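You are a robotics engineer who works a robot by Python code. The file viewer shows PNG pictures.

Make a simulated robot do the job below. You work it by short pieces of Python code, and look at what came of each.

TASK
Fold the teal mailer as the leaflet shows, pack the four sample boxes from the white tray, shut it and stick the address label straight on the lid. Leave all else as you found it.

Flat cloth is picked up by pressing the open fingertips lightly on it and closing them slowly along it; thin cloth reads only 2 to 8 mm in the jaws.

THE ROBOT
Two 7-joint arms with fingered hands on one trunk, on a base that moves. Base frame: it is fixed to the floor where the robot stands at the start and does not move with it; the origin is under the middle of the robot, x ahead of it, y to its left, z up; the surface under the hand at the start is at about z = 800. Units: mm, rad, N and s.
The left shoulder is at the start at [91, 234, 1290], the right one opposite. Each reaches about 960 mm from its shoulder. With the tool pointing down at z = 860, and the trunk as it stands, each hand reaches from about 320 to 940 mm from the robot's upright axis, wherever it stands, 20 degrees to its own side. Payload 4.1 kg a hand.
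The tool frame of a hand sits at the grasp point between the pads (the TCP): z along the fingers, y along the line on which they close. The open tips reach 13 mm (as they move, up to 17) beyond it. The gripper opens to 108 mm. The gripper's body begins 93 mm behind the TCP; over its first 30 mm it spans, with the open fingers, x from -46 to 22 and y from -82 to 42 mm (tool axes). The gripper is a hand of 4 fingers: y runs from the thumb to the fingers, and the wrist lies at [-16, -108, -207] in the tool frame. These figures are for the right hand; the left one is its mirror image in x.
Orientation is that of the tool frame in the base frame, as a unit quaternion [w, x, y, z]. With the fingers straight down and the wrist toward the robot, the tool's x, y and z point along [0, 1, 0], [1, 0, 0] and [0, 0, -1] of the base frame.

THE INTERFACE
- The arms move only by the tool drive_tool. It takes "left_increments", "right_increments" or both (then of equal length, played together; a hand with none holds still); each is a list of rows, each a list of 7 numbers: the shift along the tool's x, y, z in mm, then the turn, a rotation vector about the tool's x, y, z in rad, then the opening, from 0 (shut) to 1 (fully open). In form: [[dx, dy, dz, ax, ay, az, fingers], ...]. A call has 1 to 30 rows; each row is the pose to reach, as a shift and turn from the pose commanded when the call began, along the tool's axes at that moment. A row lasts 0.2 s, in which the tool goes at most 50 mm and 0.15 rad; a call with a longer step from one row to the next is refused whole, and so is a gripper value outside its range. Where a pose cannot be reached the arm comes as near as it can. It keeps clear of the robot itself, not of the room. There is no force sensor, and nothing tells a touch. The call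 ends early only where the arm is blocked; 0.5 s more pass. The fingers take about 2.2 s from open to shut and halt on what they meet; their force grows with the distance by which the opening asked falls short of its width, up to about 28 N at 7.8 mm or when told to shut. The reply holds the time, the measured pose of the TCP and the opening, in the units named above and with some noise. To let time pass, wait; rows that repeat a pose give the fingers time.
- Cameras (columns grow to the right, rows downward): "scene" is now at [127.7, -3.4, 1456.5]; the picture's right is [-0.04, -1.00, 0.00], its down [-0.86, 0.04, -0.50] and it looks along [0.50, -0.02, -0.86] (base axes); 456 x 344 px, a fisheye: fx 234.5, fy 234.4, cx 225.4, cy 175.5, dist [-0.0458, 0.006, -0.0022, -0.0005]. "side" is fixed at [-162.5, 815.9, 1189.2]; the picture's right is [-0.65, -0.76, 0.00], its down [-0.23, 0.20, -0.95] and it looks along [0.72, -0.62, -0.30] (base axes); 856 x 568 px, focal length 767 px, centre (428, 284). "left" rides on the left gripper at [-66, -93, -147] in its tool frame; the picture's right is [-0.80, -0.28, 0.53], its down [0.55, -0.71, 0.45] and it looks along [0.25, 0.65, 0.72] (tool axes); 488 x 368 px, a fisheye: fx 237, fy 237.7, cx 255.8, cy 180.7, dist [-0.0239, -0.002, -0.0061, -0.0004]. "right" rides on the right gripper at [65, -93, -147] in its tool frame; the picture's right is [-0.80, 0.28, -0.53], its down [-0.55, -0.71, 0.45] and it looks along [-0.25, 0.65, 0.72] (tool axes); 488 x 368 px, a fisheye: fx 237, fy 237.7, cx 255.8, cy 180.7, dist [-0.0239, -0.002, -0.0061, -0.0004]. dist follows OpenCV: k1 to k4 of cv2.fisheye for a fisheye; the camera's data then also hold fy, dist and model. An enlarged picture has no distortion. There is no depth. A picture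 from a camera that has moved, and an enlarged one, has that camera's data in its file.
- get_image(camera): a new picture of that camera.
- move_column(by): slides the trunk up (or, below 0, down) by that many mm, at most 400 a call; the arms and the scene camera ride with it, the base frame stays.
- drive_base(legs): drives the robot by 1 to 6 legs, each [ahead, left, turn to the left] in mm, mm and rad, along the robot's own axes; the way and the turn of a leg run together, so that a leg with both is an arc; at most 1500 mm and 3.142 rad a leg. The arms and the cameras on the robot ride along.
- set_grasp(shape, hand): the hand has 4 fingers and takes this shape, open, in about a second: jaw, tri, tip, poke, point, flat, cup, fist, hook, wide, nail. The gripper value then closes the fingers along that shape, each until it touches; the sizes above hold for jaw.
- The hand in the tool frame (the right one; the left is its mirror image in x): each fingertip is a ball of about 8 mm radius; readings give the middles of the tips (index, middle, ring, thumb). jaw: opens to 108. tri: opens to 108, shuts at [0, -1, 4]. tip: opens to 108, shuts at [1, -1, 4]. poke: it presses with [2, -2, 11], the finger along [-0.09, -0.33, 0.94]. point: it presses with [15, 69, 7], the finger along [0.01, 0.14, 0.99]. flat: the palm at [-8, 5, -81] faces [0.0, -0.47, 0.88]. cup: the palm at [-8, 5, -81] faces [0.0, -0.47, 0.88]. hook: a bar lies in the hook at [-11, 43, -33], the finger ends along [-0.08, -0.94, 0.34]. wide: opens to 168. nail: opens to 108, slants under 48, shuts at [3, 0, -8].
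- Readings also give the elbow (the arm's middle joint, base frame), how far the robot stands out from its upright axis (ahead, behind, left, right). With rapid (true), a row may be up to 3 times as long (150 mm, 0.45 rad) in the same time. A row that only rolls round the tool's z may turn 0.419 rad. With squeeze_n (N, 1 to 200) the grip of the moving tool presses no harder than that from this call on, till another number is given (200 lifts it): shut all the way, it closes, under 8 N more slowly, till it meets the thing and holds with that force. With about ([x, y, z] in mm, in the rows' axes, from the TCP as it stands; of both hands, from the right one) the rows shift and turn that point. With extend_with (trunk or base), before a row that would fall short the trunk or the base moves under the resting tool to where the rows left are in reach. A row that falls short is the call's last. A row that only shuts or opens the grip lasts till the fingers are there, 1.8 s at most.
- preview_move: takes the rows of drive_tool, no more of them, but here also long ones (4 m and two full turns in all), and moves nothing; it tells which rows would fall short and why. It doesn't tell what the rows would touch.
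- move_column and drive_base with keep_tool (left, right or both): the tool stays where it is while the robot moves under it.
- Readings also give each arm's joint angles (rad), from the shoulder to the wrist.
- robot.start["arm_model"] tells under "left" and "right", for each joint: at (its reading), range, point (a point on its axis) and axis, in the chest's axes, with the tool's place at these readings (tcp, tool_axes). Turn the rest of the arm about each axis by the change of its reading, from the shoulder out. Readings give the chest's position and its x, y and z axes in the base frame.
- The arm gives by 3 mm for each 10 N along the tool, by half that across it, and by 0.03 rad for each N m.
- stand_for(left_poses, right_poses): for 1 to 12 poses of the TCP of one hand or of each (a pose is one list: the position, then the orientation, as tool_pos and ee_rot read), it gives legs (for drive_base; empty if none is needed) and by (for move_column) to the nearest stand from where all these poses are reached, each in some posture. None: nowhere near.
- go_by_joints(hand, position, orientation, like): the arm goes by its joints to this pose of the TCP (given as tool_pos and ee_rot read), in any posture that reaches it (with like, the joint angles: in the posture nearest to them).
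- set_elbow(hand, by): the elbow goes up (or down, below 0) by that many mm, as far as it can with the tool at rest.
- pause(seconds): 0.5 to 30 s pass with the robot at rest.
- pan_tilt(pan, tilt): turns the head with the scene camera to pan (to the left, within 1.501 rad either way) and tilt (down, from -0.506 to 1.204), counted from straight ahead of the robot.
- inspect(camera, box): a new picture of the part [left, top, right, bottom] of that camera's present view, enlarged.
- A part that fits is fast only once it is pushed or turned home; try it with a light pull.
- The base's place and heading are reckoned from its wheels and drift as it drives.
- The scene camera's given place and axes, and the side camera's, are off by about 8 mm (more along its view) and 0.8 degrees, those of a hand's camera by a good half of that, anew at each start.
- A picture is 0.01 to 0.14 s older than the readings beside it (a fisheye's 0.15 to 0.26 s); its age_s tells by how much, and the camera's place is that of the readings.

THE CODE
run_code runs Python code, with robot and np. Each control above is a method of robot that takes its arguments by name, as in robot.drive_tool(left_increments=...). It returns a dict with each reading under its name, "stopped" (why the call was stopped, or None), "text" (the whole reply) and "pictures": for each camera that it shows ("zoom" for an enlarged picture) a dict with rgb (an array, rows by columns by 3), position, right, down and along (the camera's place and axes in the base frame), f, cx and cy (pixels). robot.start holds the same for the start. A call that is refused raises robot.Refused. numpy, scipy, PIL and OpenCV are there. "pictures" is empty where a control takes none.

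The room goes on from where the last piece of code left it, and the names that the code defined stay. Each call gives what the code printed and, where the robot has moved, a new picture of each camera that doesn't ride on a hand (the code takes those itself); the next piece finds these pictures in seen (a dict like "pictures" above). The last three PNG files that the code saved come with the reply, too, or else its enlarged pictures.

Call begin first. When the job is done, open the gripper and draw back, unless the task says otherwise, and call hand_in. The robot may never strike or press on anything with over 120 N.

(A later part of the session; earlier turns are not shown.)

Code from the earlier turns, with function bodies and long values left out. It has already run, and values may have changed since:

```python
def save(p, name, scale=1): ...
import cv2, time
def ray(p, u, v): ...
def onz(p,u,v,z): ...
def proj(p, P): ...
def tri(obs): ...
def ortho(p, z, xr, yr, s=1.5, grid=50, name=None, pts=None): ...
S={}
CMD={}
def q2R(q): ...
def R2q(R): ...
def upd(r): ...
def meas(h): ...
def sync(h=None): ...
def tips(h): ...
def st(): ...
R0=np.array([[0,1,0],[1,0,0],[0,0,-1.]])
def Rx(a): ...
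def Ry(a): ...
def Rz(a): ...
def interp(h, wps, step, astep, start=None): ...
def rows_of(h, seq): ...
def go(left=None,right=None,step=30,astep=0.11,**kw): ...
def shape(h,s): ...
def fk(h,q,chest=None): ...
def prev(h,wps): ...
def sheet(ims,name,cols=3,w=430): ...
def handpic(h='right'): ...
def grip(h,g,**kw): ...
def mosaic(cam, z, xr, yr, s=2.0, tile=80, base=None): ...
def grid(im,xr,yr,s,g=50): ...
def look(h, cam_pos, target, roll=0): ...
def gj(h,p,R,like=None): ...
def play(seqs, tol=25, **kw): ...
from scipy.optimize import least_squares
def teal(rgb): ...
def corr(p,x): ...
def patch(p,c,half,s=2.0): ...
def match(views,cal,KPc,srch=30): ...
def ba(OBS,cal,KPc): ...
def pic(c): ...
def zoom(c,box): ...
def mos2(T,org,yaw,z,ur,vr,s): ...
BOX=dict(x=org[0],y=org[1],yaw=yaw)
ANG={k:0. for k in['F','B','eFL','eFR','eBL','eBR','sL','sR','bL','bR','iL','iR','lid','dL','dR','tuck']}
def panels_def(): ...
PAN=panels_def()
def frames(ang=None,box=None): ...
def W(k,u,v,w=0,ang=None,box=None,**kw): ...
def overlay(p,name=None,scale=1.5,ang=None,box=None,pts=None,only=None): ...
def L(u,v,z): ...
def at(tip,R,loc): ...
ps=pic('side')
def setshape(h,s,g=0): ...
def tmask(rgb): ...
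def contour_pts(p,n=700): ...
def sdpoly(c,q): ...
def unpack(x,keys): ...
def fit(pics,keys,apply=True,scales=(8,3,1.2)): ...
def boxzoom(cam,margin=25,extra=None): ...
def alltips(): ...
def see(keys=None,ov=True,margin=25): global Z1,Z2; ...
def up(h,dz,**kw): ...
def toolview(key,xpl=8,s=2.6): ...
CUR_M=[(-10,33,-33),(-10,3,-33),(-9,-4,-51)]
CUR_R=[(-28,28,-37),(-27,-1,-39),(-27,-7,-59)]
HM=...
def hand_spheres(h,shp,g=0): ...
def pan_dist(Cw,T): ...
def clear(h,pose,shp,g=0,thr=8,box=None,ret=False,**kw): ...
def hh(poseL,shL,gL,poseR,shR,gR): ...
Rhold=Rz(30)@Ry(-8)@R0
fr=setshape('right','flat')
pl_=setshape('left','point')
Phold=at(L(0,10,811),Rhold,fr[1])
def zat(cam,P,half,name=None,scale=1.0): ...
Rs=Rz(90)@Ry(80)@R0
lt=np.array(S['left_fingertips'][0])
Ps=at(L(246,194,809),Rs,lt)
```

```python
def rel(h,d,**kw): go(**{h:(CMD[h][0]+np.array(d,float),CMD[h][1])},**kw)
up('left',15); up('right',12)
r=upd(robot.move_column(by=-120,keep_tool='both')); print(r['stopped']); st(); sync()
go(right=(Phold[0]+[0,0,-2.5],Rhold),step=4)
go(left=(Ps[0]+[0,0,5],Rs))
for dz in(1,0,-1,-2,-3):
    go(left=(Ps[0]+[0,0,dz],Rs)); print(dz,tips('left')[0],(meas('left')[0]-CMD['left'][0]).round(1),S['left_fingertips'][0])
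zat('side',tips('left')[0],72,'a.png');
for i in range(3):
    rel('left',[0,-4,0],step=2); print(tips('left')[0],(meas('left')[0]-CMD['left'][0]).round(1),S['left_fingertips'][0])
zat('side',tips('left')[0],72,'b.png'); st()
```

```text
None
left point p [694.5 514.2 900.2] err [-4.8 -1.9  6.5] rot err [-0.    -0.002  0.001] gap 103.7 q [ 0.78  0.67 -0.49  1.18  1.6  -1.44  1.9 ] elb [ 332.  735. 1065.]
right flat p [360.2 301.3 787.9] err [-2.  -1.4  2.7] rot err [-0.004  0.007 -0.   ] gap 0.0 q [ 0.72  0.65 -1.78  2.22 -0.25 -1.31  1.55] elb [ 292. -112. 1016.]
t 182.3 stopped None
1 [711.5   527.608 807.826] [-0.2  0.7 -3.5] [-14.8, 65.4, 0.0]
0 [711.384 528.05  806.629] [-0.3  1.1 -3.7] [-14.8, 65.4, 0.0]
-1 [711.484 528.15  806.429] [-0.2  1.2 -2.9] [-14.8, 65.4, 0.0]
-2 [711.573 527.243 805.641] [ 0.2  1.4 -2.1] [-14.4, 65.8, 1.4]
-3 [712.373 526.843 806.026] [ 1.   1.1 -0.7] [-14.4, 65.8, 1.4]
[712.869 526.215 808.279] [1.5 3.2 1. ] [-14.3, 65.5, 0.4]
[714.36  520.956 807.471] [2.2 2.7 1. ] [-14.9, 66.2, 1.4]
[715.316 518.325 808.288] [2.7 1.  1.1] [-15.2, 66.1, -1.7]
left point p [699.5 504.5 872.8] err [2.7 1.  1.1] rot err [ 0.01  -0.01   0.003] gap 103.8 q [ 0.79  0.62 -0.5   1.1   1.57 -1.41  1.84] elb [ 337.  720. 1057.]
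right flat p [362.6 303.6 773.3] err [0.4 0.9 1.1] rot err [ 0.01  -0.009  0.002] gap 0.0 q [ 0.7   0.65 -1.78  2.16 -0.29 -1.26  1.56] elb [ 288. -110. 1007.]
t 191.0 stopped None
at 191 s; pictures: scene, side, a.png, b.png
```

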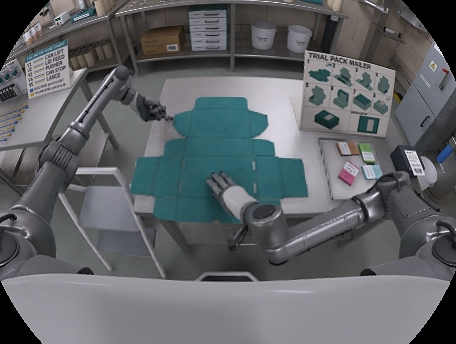

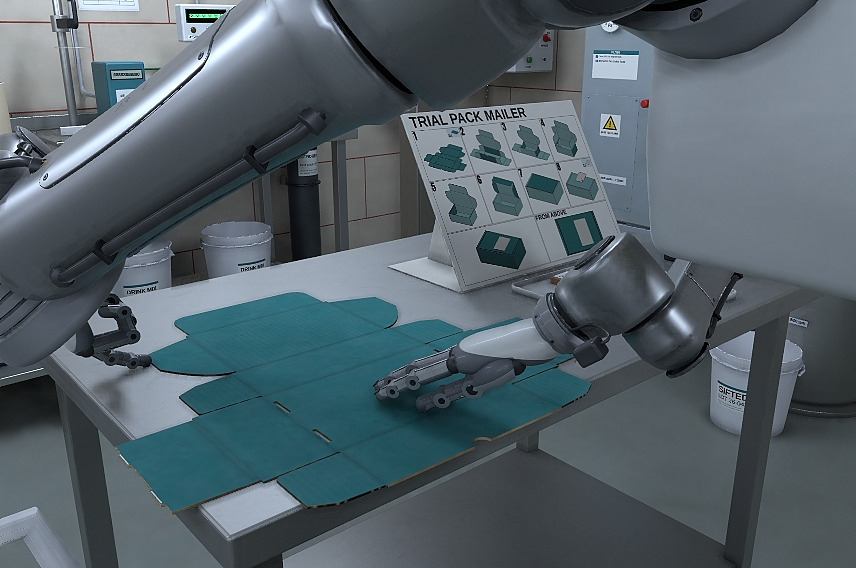

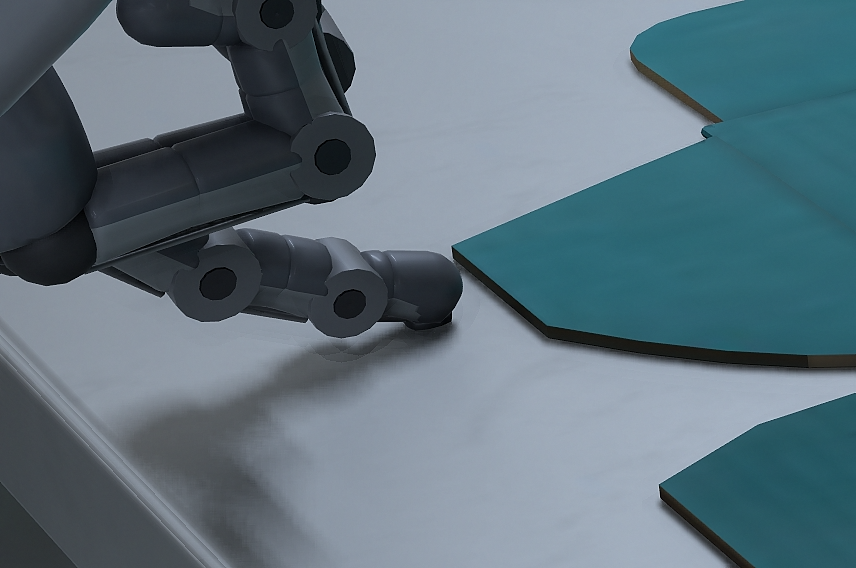

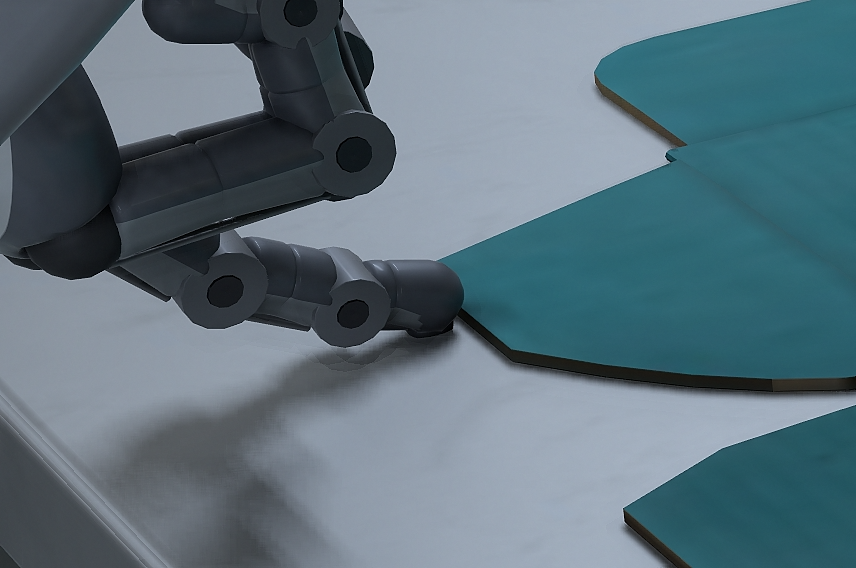

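```python
rel('left',[0,-2,0],step=1); print(tips('left')[0],S['left_fingertips'][0])
rel('left',[0,-2,10],step=1.5); print(tips('left')[0],S['left_fingertips'][0])
zat('side',tips('left')[0],72,'a.png'); st()
```

```text
[715.749 516.611 807.363] [-14.7, 68.2, -0.2]
[715.992 517.49  808.778] [-16.1, 73.9, -3.6]
left point p [699.3 500.7 880.7] err [ 2.5  1.2 -1. ] rot err [ 0.005 -0.009  0.002] gap 0.0 q [ 0.79  0.63 -0.5   1.13  1.57 -1.42  1.87] elb [ 338.  719. 1057.]
right flat p [361.  304.1 771.8] err [-1.2  1.4 -0.4] rot err [ 0.011 -0.007  0.002] gap 0.0 q [ 0.7   0.65 -1.78  2.17 -0.3  -1.26  1.56] elb [ 286. -113. 1008.]
t 193.8 stopped None
at 194 s; pictures: scene, side, a.png
```

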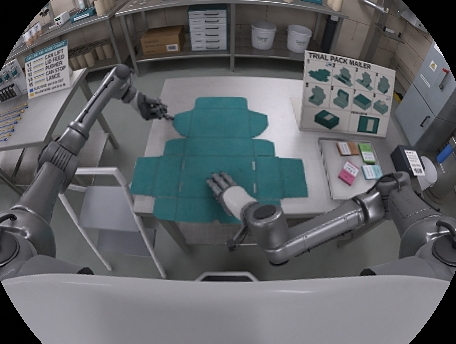

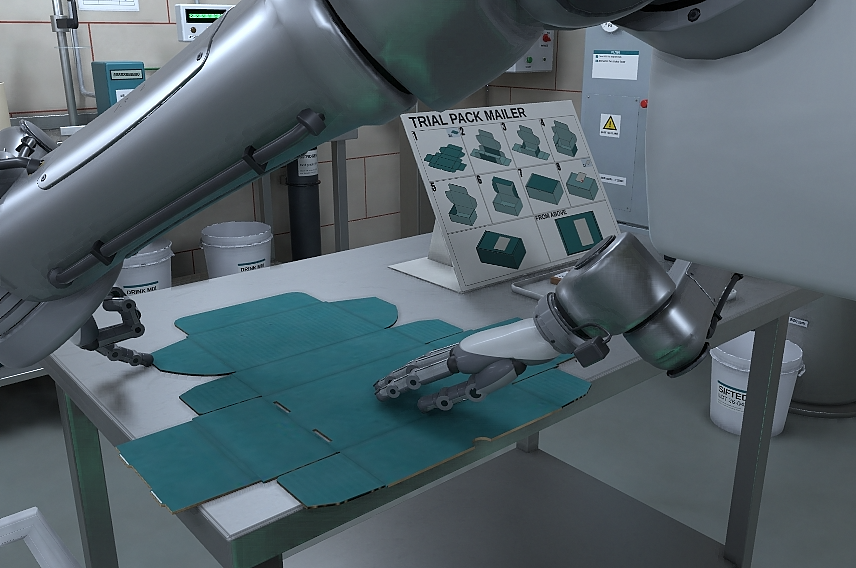

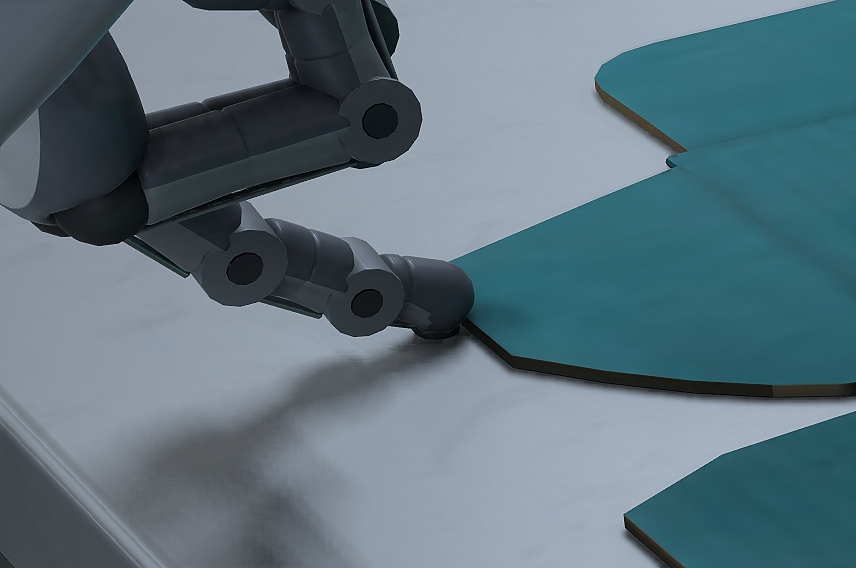

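```python
for i in range(3):
    rel('left',[0,-1,4],step=1.5); print(tips('left')[0],S['left_fingertips'][0])
zat('side',tips('left')[0],72,'a.png'); st()
```

```text
[712.191 509.489 812.916] [-14.5, 69.6, 1.1]
[714.402 508.141 819.276] [-14.9, 66.7, 0.4]
[713.686 507.483 824.98 ] [-14.9, 66.7, 0.4]
left point p [698.7 496.2 890.7] err [ 1.9 -0.3 -3. ] rot err [ 0.001 -0.002  0.001] gap 0.0 q [ 0.79  0.63 -0.49  1.16  1.58 -1.43  1.9 ] elb [ 338.  723. 1060.]
right flat p [362.6 303.5 772.4] err [0.4 0.8 0.2] rot err [ 0.012 -0.01  -0.001] gap 0.0 q [ 0.7   0.65 -1.77  2.17 -0.3  -1.27  1.56] elb [ 287. -111. 1006.]
t 196.9 stopped None
at 197 s; pictures: scene, side, a.png
```

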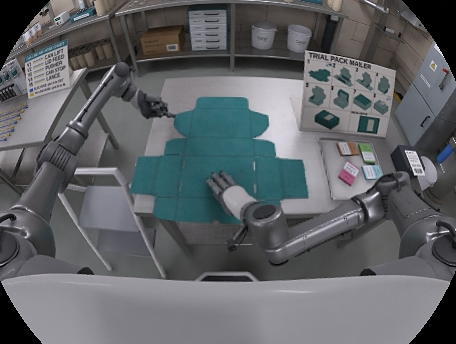

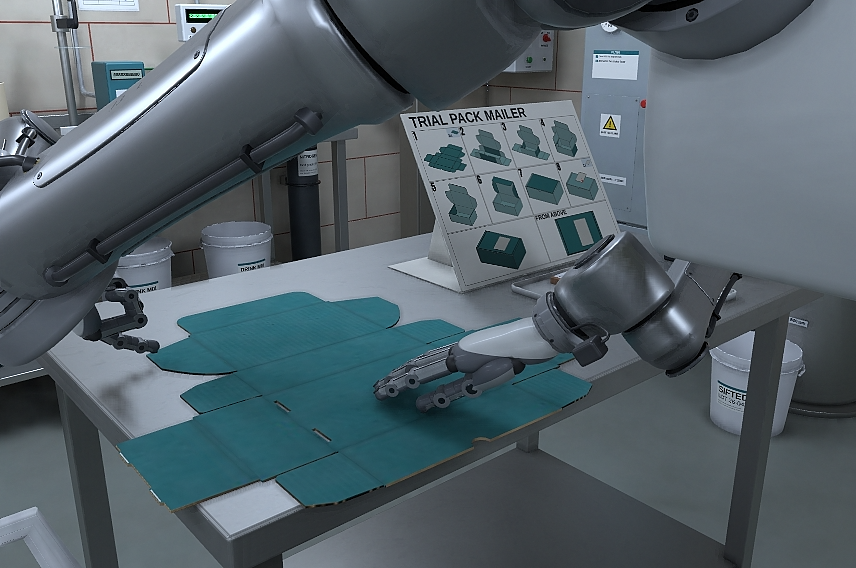

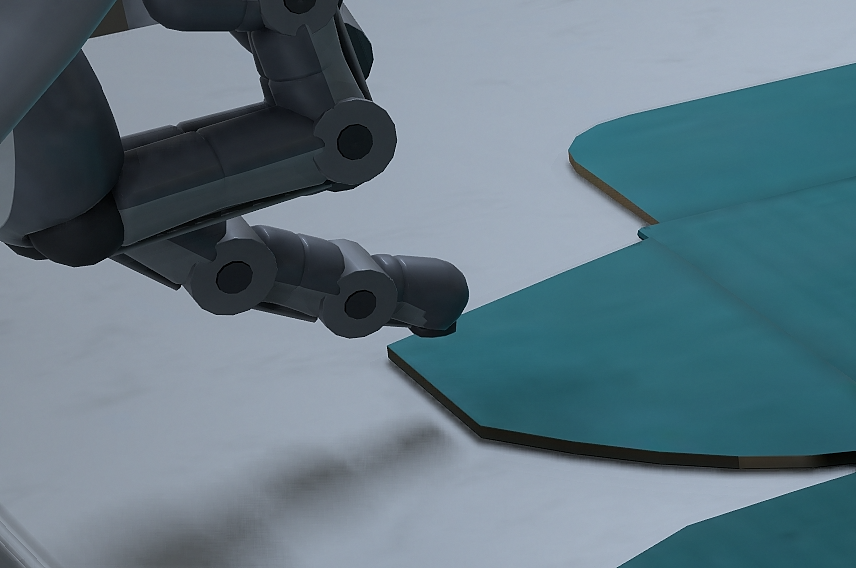

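```python
go(left=[(CMD['left'][0]+[0,20,50],None),((620,600,930),Rz(45)@Ry(30)@R0),((520,600,930),Rz(-40)@R0)],right=[(CMD['right'][0]+[0,0,60],None),((450,100,900),Rz(30)@R0)])
r=upd(robot.move_column(by=110,keep_tool='both')); sync()
shape('left','jaw'); nr=setshape('right','nail',0.5); print(nr)
see(['x','y','yaw'])
Rhl=Rz(-90)@Ry(-1)@R0; Phl=(L(0,80,812),Rhl)
Rp=Rz(25)@Ry(-30)@R0
def arcF(th,v,r=68,off=-9.5): return W('F',-76.5-r,v,off,F=th)
for th in(-3,10,30,60,90,110,130):
    P=at(arcF(th,-70),Rp,nr[3]); print(th,clear('right',P,'nail',0.5,F=max(th,0),thr=4),clear('left',Phl,'jaw',1,F=max(th,0)).get('F'),hh(Phl,'jaw',1,P,'nail',.5))
prev('right',[at(arcF(th,-70),Rp,nr[3]) for th in(0,30,60,90,130)]); prev('left',[Phl])
```

```text
[[ -0.3  34.5  -4.5]
 [ -8.6  -3.5 -50.7]
 [-26.8  -7.1 -59.8]
 [ -2.2 -35.   -6.2]]
{'x': 463.3, 'y': 337.0, 'yaw': -1.4} inl 0.96 out 0.0
-3 {'F': {'ttip': 3, 't2': 1}} None (85, 'i2', 'i2')
10 {'F': {'ttip': -1, 't2': -1}} None (89, 'i1', 'i2')
30 {'F': {'ttip': 0, 't2': 2}} None (90, 'i1', 'i2')
60 {'F': {'ttip': 0}} None (83, 'i0', 'i2')
90 {'F': {'ttip': 0}} None (68, 'm1', 'itip')
110 {'F': {'ttip': 1}} None (58, 'm1', 'itip')
130 {'F': {'ttip': 1}} {'i0': 7} (50, 'm1', 'itip')
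every row is in reach
right fingertips at the last pose, as now bent (base frame): [[477.0, 295.0, 892.0], [430.0, 264.0, 913.0], [431.0, 245.0, 918.0], [423.0, 268.0, 858.0]]
every row is in reach
left fingertips at the last pose, as now bent (base frame): [[458.0, 355.0, 809.0], [476.0, 355.0, 809.0], [494.0, 354.0, 813.0], [473.0, 477.0, 809.0]]
at 210 s; pictures: scene, side, a.png, b.png
```

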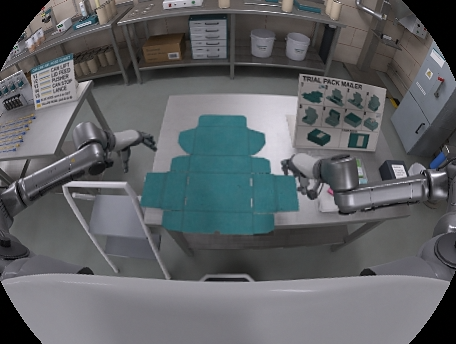

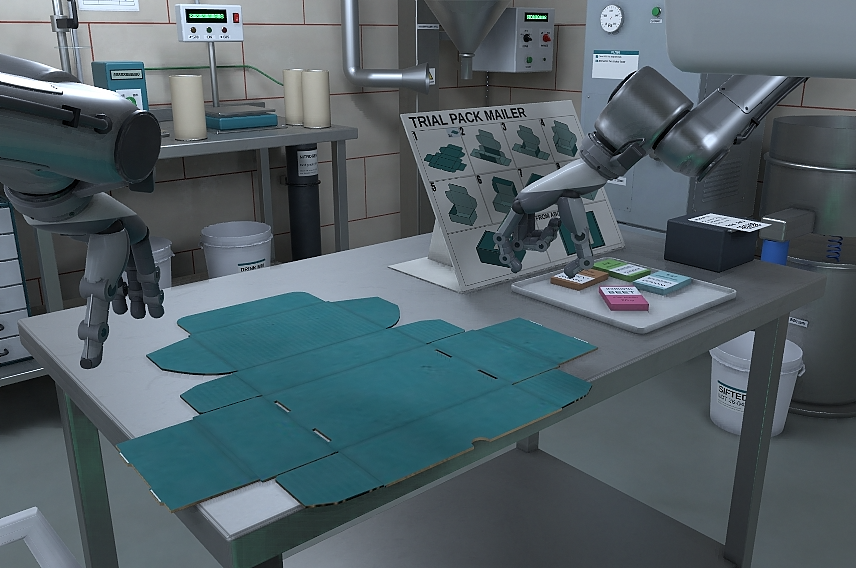

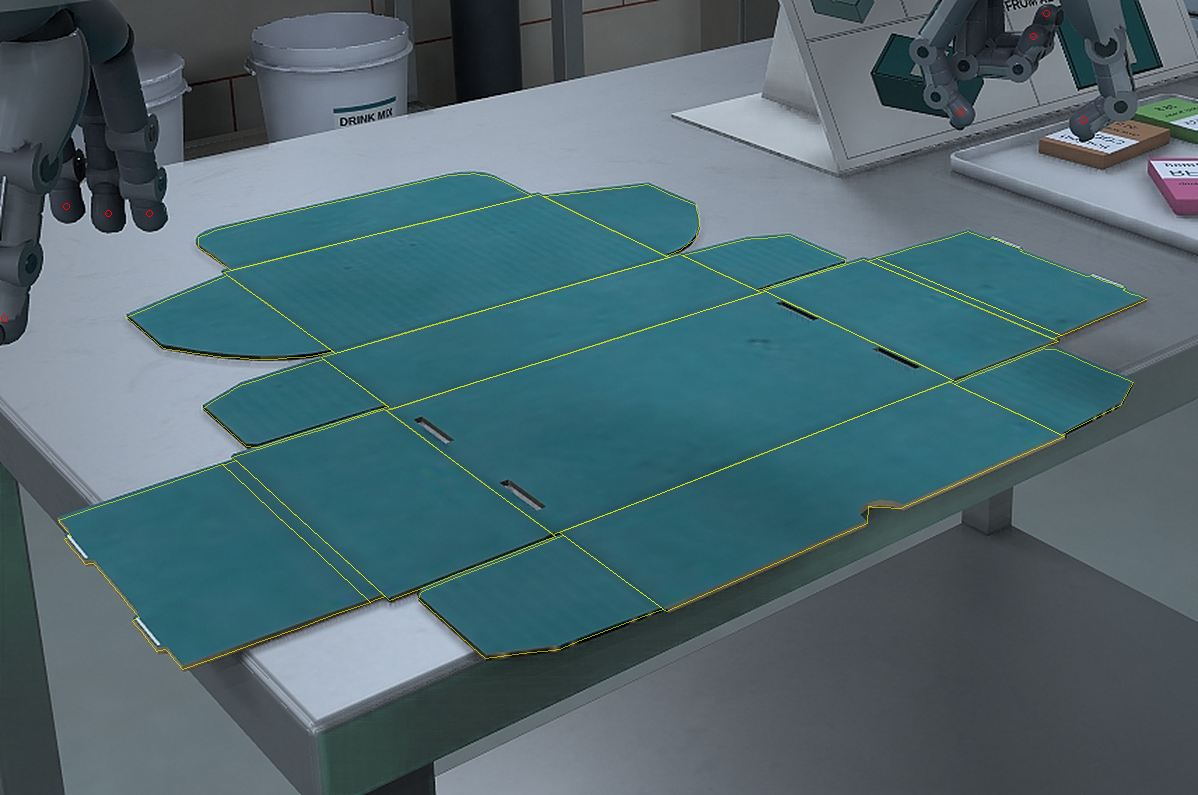

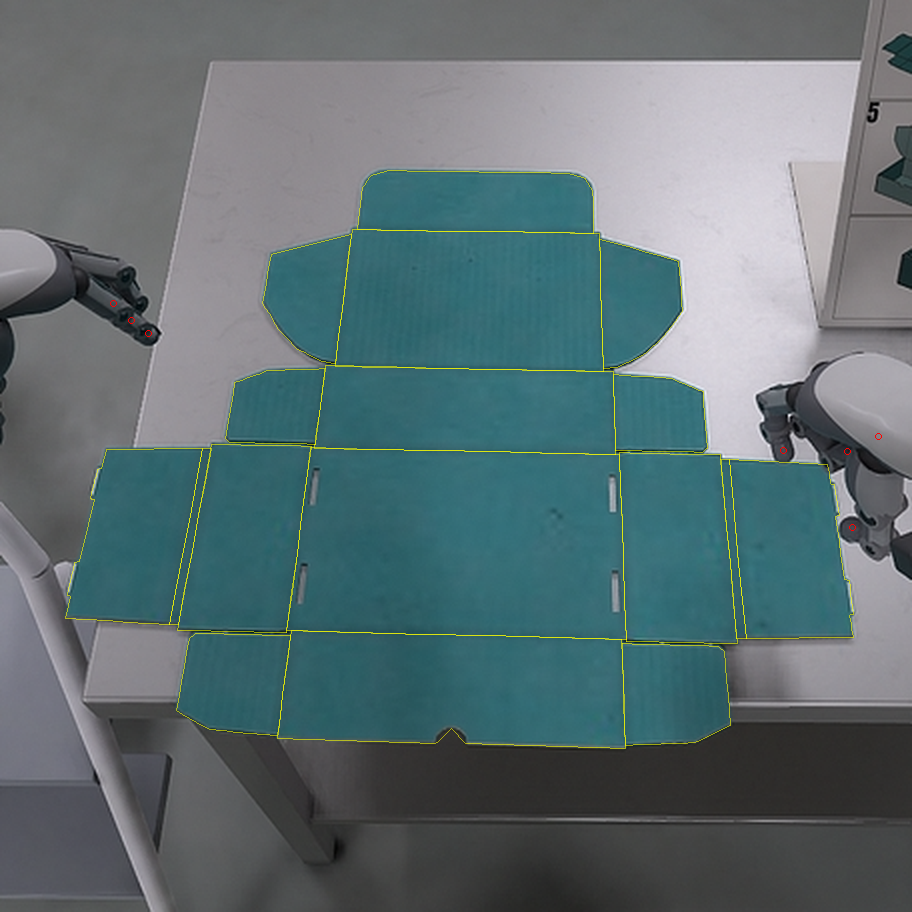

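```python
Phl=(L(0,70,811),Rhl)
go(left=[(Phl[0]+[0,0,70],Rhl),(Phl[0]+[0,0,10],Rhl)]); go(left=Phl,step=4)
go(right=[at(L(-180,-60,880),Rp,nr[3]),at(L(-180,-60,788),Rp,nr[3])]); go(right=at(L(-143,-60,788),Rp,nr[3]),step=10)
go(right=[at(arcF(th,-60,66),Rp,nr[3]) for th in range(0,46,5)]); st(); print(S['right_fingertips'])
ANG['F']=45; see(['x','y','yaw','F'])
```

```text
left jaw p [466.4 406.4 817.9] err [ 1.4 -0.6  6.9] rot err [-0.005 -0.006  0.006] gap 102.1 q [ 0.7   0.8  -1.3   1.82  1.26 -0.67 -0.57] elb [ 289.  773. 1160.]
right nail p [362.3 295.1 851.8] err [ 1.  -1.2 -1.1] rot err [ 0.001  0.001 -0.007] gap 54.5 q [ 0.33  0.63 -1.6   1.89 -0.96 -1.08  1.73] elb [ 163. -122. 1050.]
t 220.6 stopped None
[[-0.3, 34.5, -4.5], [-8.6, -3.5, -50.7], [-26.8, -7.1, -59.8], [-2.5, -37.5, -6.5]]
{'x': 465.2, 'y': 336.4, 'yaw': -1.0, 'F': 11.9} inl 0.44 out 0.04
at 221 s; pictures: scene, side, a.png, b.png
```

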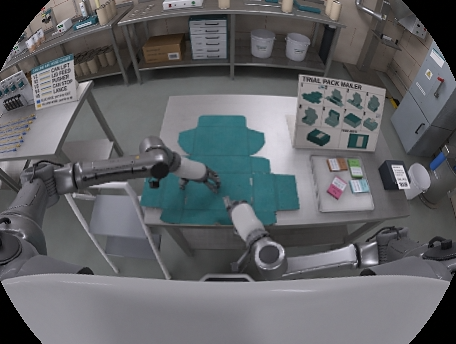

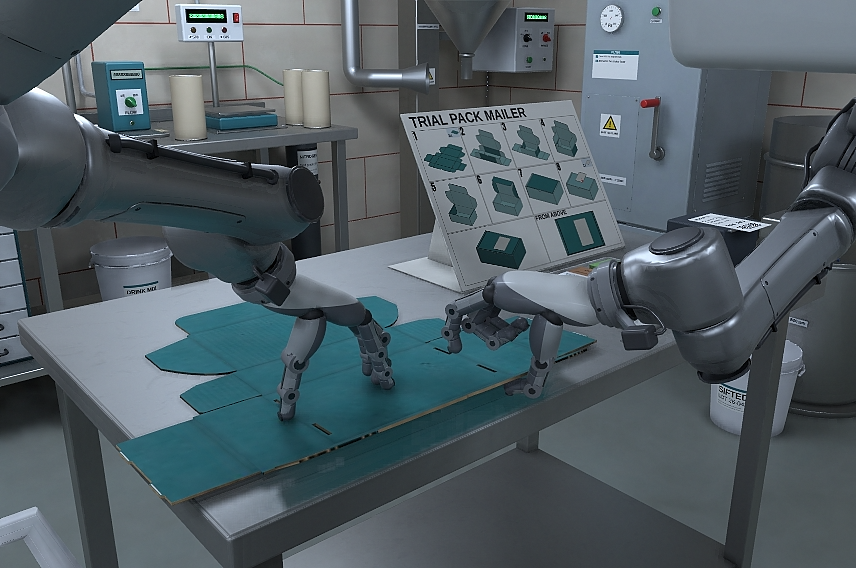

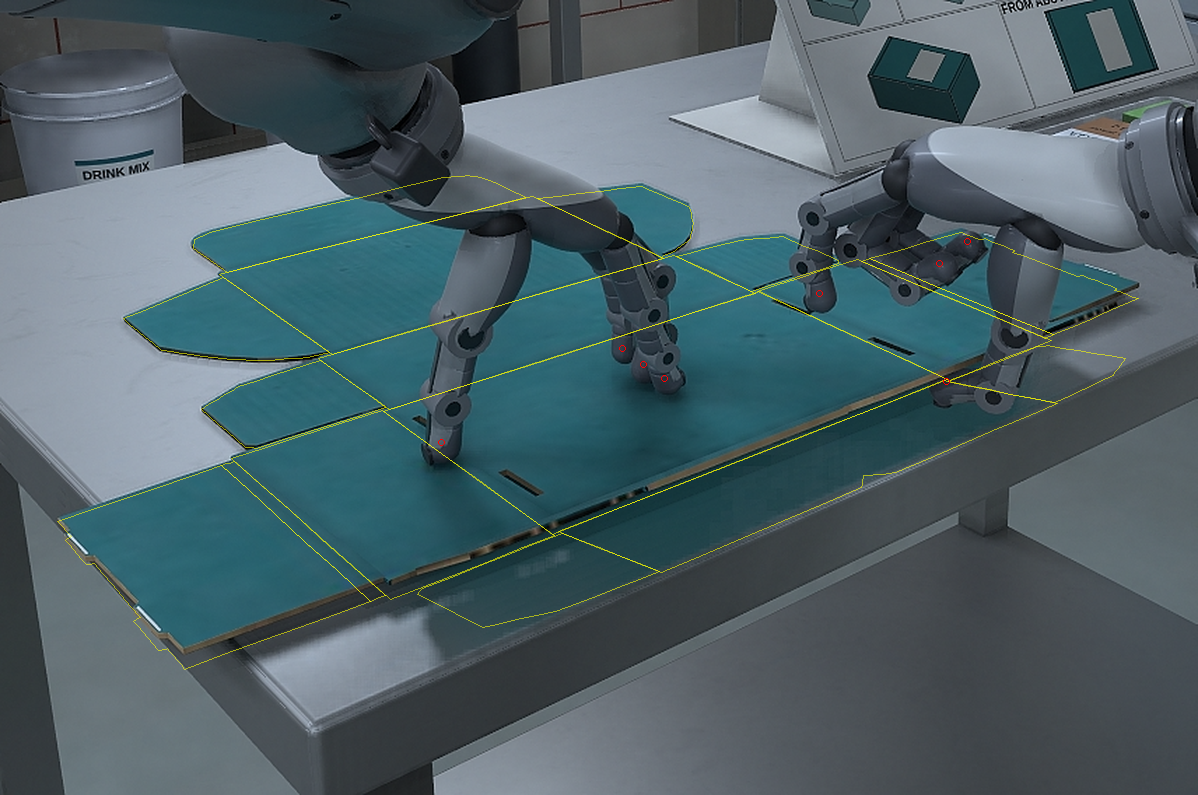

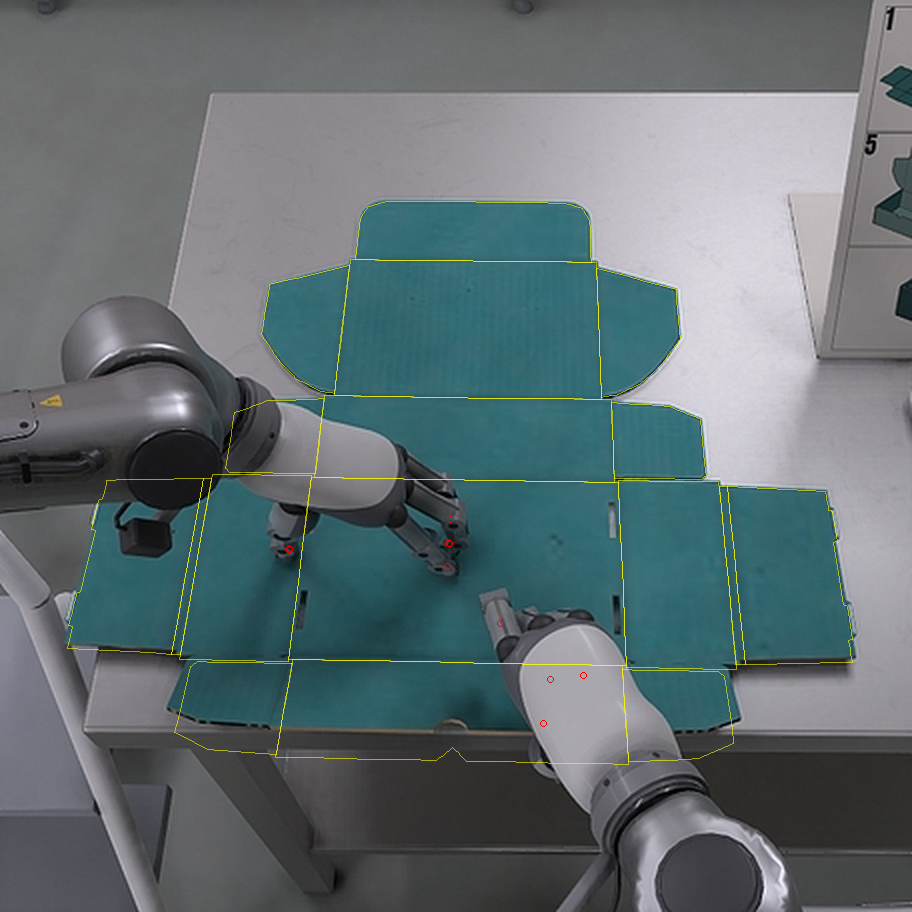

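```python
BOX.update(x=463.3,y=337.0,yaw=-1.4)
for th in(60,75,90):
    go(right=[at(arcF(t,-60,66),Rp,nr[3]) for t in range(th-10,th+1,5)])
    print(th,(meas('left')[0]-CMD['left'][0]).round(1),(meas('right')[0]-CMD['right'][0]).round(1),S['right_fingertips'][3],S['left_fingertips'])
ANG['F']=90; see()
```

```text
60 [ 2.2 -0.2  5. ] [-0.2 -0.  -1.4] [-1.8, -34.9, -5.3] [[-8.4, 60.9, 4.0], [10.1, 61.9, 3.4], [28.7, 62.3, 0.7], [6.6, -57.6, 2.2]]
75 [ 2.4 -0.1  4.7] [ 0.5 -0.1 -0.3] [-2.3, -33.7, -6.8] [[-8.4, 60.9, 4.0], [10.1, 61.9, 3.4], [28.7, 62.3, 0.7], [6.4, -57.6, 1.6]]
90 [1.7 0.2 3.7] [ 1.7 -1.  -1.1] [-1.6, -34.1, -6.3] [[-8.4, 60.9, 4.0], [10.0, 60.5, 3.8], [28.7, 62.3, 0.7], [7.6, -55.8, 2.6]]
at 225 s; pictures: scene, side, a.png, b.png
```

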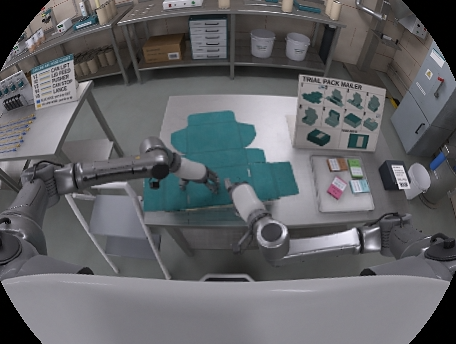

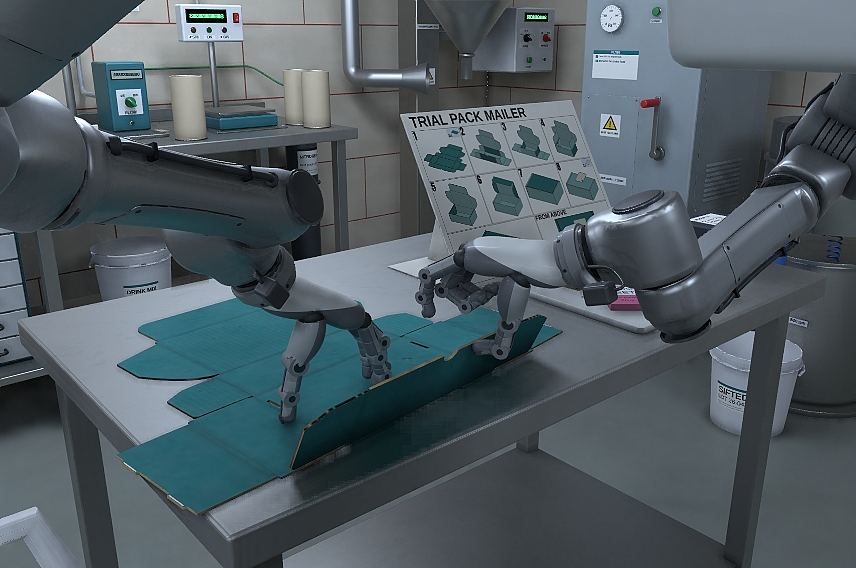

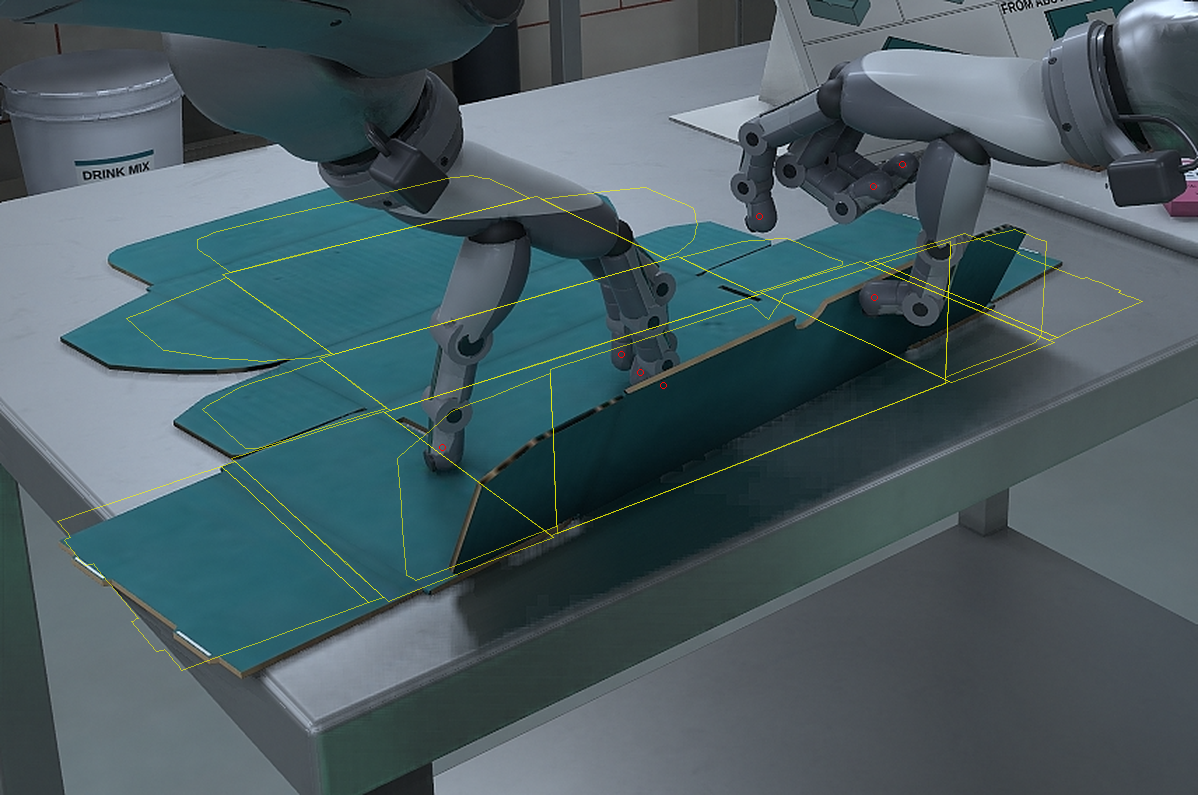

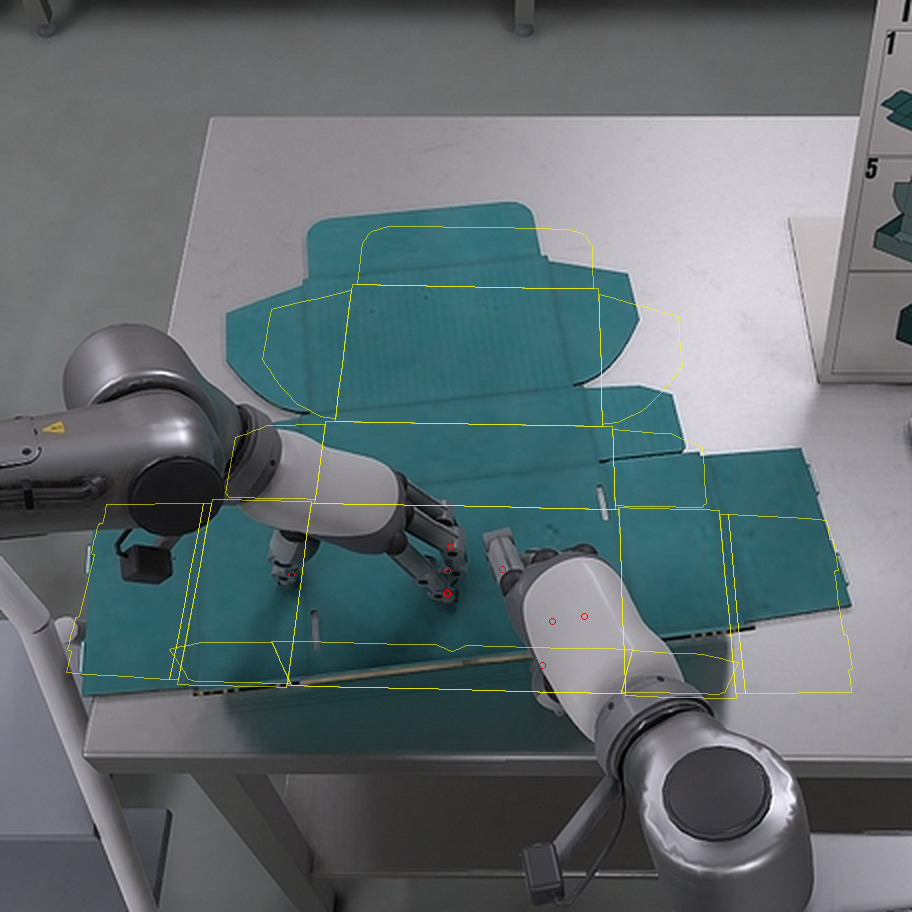

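```python
def tmask(rgb):
    f=cv2.GaussianBlur(rgb.astype(np.float32),(0,0),0.8); R_,G_,B_=f[...,0],f[...,1],f[...,2]
    m=(((G_-R_)>0.36*G_)&((G_-R_)>7)&(B_<1.35*G_)&(B_>0.8*G_)).astype(np.uint8)
    m=cv2.morphologyEx(m,cv2.MORPH_OPEN,np.ones((3,3),np.uint8)); return m
def fitpts(obs,keys,apply=True):
    # obs: (picture, scale, px, py, panel, u, v)
    def res(x):
        a,b=unpack(x,keys); T=frames(a,b); o=[]
        for p,s,px,py,k,u,v in obs:
            P=(T[k]@np.array([u,v,0,1.]))[:3]; o.append((proj(p,P)[0]-(np.array([px,py])/s-0.5))*np.linalg.norm(P-p['position'])/p['f'])
        return np.concatenate(o)
    x=least_squares(res,np.array([{**ANG,**BOX}[k.split('=')[0]] for k in keys],float)).x
    print({k:round(float(v),1) for k,v in zip(keys,x)},'res',np.abs(res(x)).max().round(1))
    if apply:
        a,b=unpack(x,keys); ANG.update(a); BOX.update(b)
BOX.update(x=475,y=340,yaw=6); ANG['F']=70
fit([Z2],['x','y','yaw'])
fitpts([(Z1,1.4,627,390,'F',-154.5,118),(Z1,1.4,483,484,'eFL',-137,190),(Z1,1.4,1024,229,'eFR',-137,-190)],['F'])
p,R=CMD['right']
go(right=[(p+[-20,0,-3],R),(p+[-70,0,-10],R)],step=8); upd(robot.pause(seconds=2))
ANG['F']=45; see(['x','y','yaw']); st()
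```

```text
{'x': 486.7, 'y': 336.2, 'yaw': 7.2} inl 0.55 out 0.0
{'F': 64.7} res 3.1
{'x': 486.1, 'y': 334.4, 'yaw': 7.3} inl 0.41 out 0.1
left jaw p [466.2 407.3 814.8] err [1.2 0.3 3.8] rot err [-0.003 -0.004 -0.002] gap 102.0 q [ 0.7   0.8  -1.31  1.81  1.27 -0.67 -0.58] elb [ 293.  772. 1160.]
right nail p [336.3 296.5 868.6] err [ 1.1  1.3 -0.3] rot err [-0.002  0.001 -0.007] gap 53.7 q [ 0.3   0.64 -1.63  1.97 -0.98 -1.14  1.68] elb [ 156. -131. 1050.]
t 229.2 stopped None
at 229 s; pictures: scene, side, a.png, b.png
```

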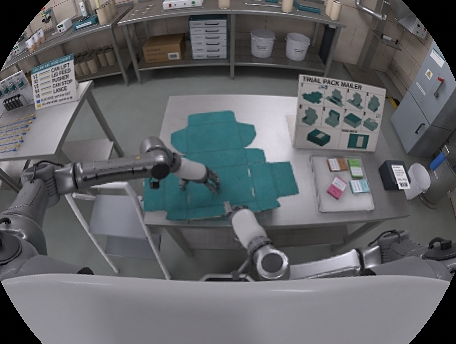

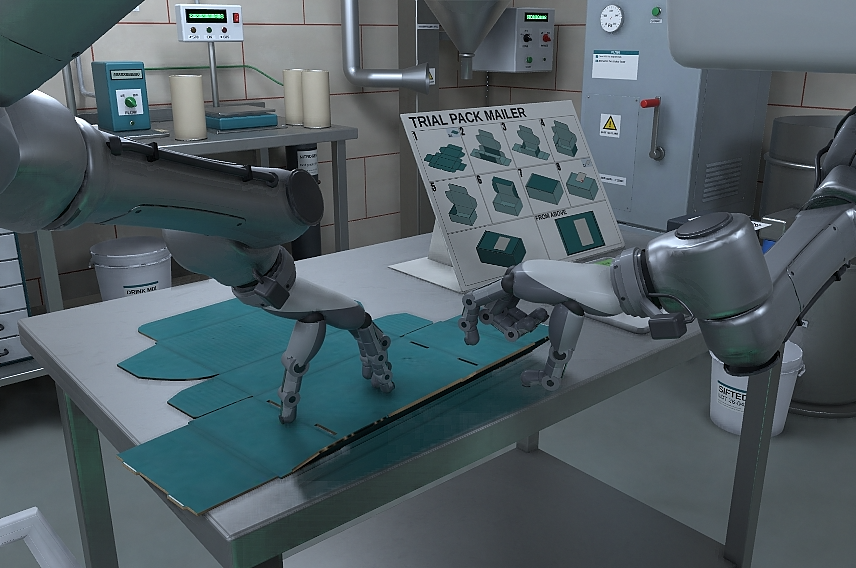

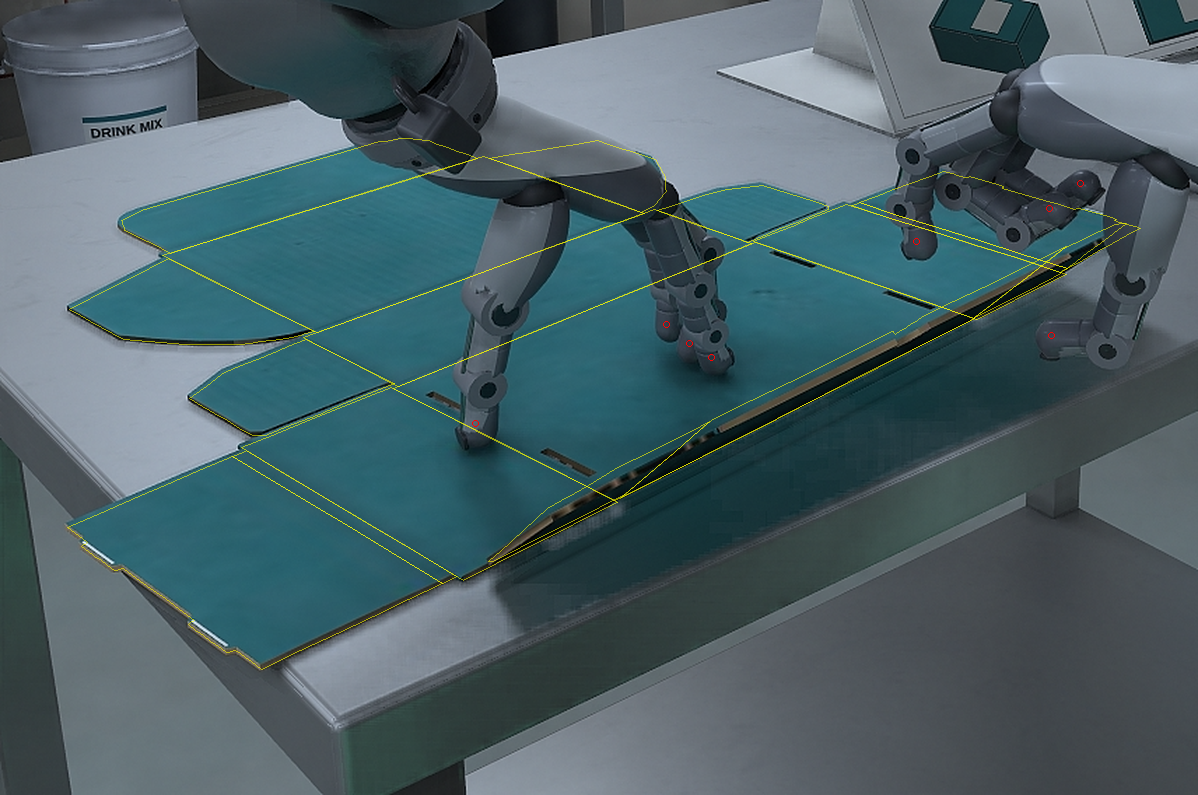

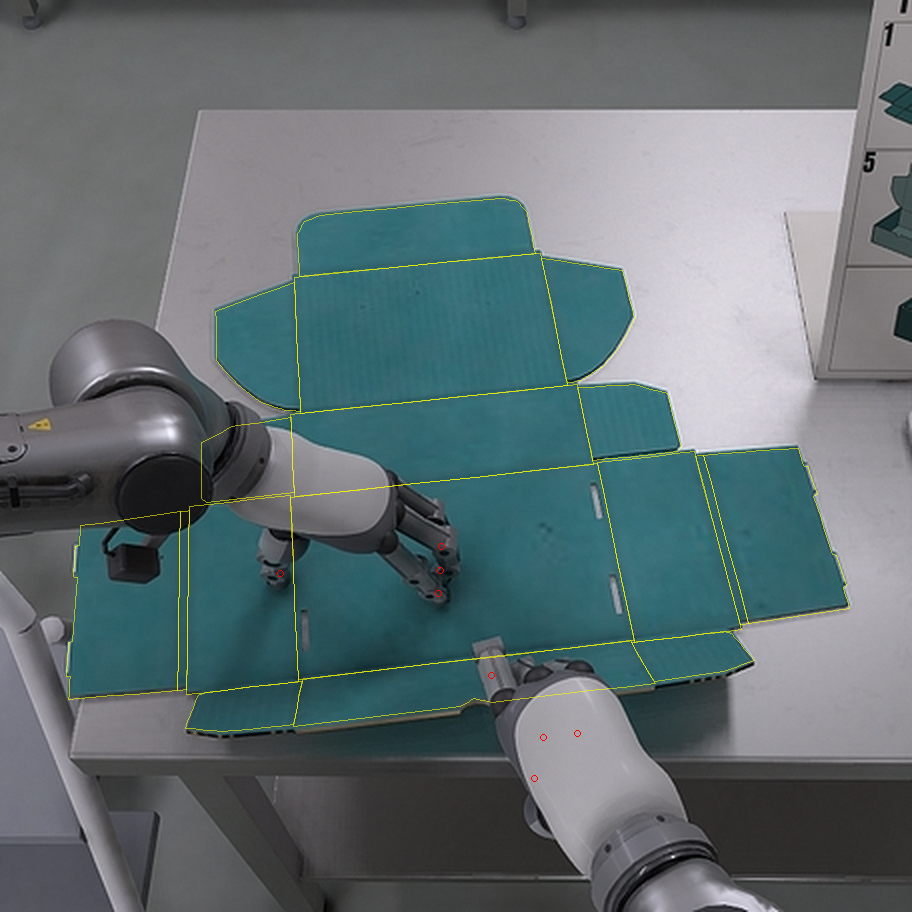

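```python
ANG['F']=41
def touch(h,R,shp,g,loc,k,u,v,side=-1,gap=0,parts=None,**kw):
    # pose with tool point loc over panel k at (u,v), backed off along the normal until the hand just touches
    a=dict(ANG); a.update(kw); T=frames(a); n=T[k][:3,2]*side; P0=(T[k]@np.array([u,v,0,1.]))[:3]-R@np.array(loc,float)
    C,r,nm=hand_spheres(h,shp,g); poly=np.array(PAN[k][3],float)
    if parts: m=np.array([x[0] in parts and x not in('palm',) for x in nm]); C,r=C[m],r[m]
    for d in np.arange(60,-20,-0.5):
        l=(C@R.T+P0+n*d-T[k][:3,3])@T[k][:3,:3]; s=np.maximum(sdpoly(l[:,:2],poly),0)
        if (np.hypot(s,l[:,2])-1.5-r).min()<=gap: break
    return (P0+n*d,R)
go(right=(CMD['right'][0]+[0,-40,40],None)); up('left',15)
jr=setshape('right','jaw',0.06); print(jr)
Rhl=Rz(-90+BOX['yaw'])@Ry(1.0)@R0; Phl=(L(3,30,808.5),Rhl)
Rp=Rz(BOX['yaw']+10)@Ry(-40)@R0
PF={th:touch('right',Rp,'jaw',0.06,jr[1],'F',-76.5-62,30,F=th) for th in range(40,131,5)}
for th in(40,60,90,110,125): print(th,PF[th][0].round(0),clear('right',PF[th],'jaw',0.06,F=th,thr=3),clear('left',Phl,'jaw',1,F=th).get('F'),hh(Phl,'jaw',1,PF[th],'jaw',.06))
prev('right',[PF[th] for th in(40,60,90,125)])
```

```text
[[  9.2   9.8   4.6]
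 [-10.6  11.    4.1]
 [-27.6  11.6   1.1]
 [ -0.6 -11.6   3.9]]
40 [324. 353. 811.] {'F': {'r1': 3, 'm1': 0}} None (124, 'i1', 'r2')
60 [342. 355. 839.] {'F': {'m2': 1, 'r1': 3, 'm1': 0, 'r2': 2}} None (103, 'cam', 'i1')
90 [380. 360. 859.] {'F': {'m2': 0, 'r2': 2}} None (65, 'i0', 'r2')
110 [405. 363. 858.] {'F': {'rtip': 0, 'itip': 3, 'mtip': 0, 'm2': 0, 'r2': 1}} None (40, 'palm', 'm1')
125 [421. 365. 853.] {'F': {'rtip': 1, 'itip': 2, 'mtip': 0, 'm2': 1, 'r2': 3}} None (26, 'palm', 'm1')
every row is in reach
right fingertips at the last pose, as now bent (base frame): [[430.0, 377.0, 855.0], [436.0, 359.0, 856.0], [440.0, 341.0, 858.0], [416.0, 363.0, 841.0]]
at 236 s; pictures: scene, side
```

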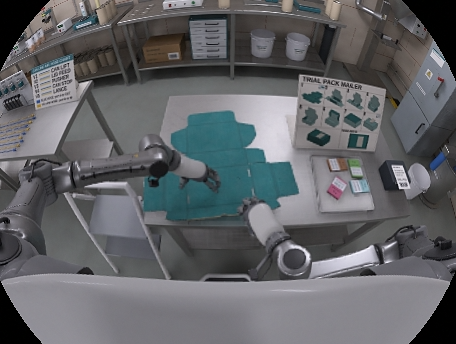

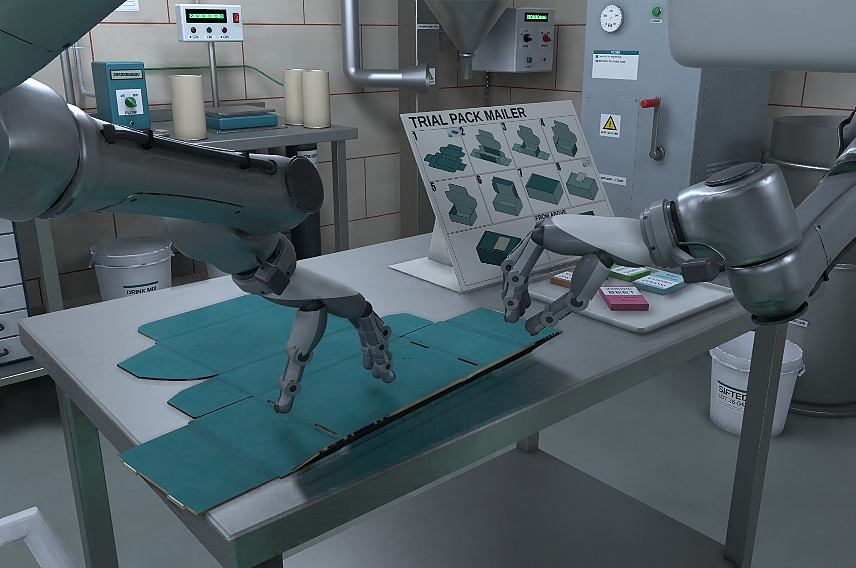

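```python
def err(h): return (meas(h)[0]-CMD[h][0]).round(1)
go(left=(Phl[0]+[0,0,18],Rhl)); go(left=Phl,step=4); print(err('left'),tips('left')[:,2])
go(right=[(PF[50][0]+[-25,0,50],Rp),(PF[50][0]+[-25,0,0],Rp)])
for ths in([50,55,60,65,70,75],[80,85,90,95],[100,105,110,115,120]):
    go(right=[PF[t] for t in ths],step=5); print(ths[-1],err('left'),err('right'),S['right_fingertips'])
ANG['F']=118; see(['x','y','yaw','F'])
```

```text
[ 1.6 -1.1  5.7] [810.4   812.07  814.067 810.985]
75 [ 1.7 -2.4  5.5] [ 2.7  0.8 -0.9] [[9.2, 9.8, 4.6], [-10.6, 11.0, 4.1], [-27.6, 11.6, 1.1], [-0.6, -11.6, 3.9]]
95 [ 2.7 -3.6  5.5] [1.2 1.4 0.5] [[9.2, 9.8, 4.6], [-10.0, 11.0, 5.3], [-27.6, 11.6, 1.1], [-0.6, -11.6, 3.9]]
120 [ 1.7 -4.8  6.5] [1.4 0.4 0.5] [[9.2, 9.8, 4.6], [-10.1, 9.9, 3.7], [-28.1, 11.1, 0.3], [-0.6, -11.6, 3.9]]
{'x': 488.0, 'y': 334.4, 'yaw': 7.3, 'F': -127.9} inl 0.52 out 0.01
at 248 s; pictures: scene, side, a.png, b.png
```

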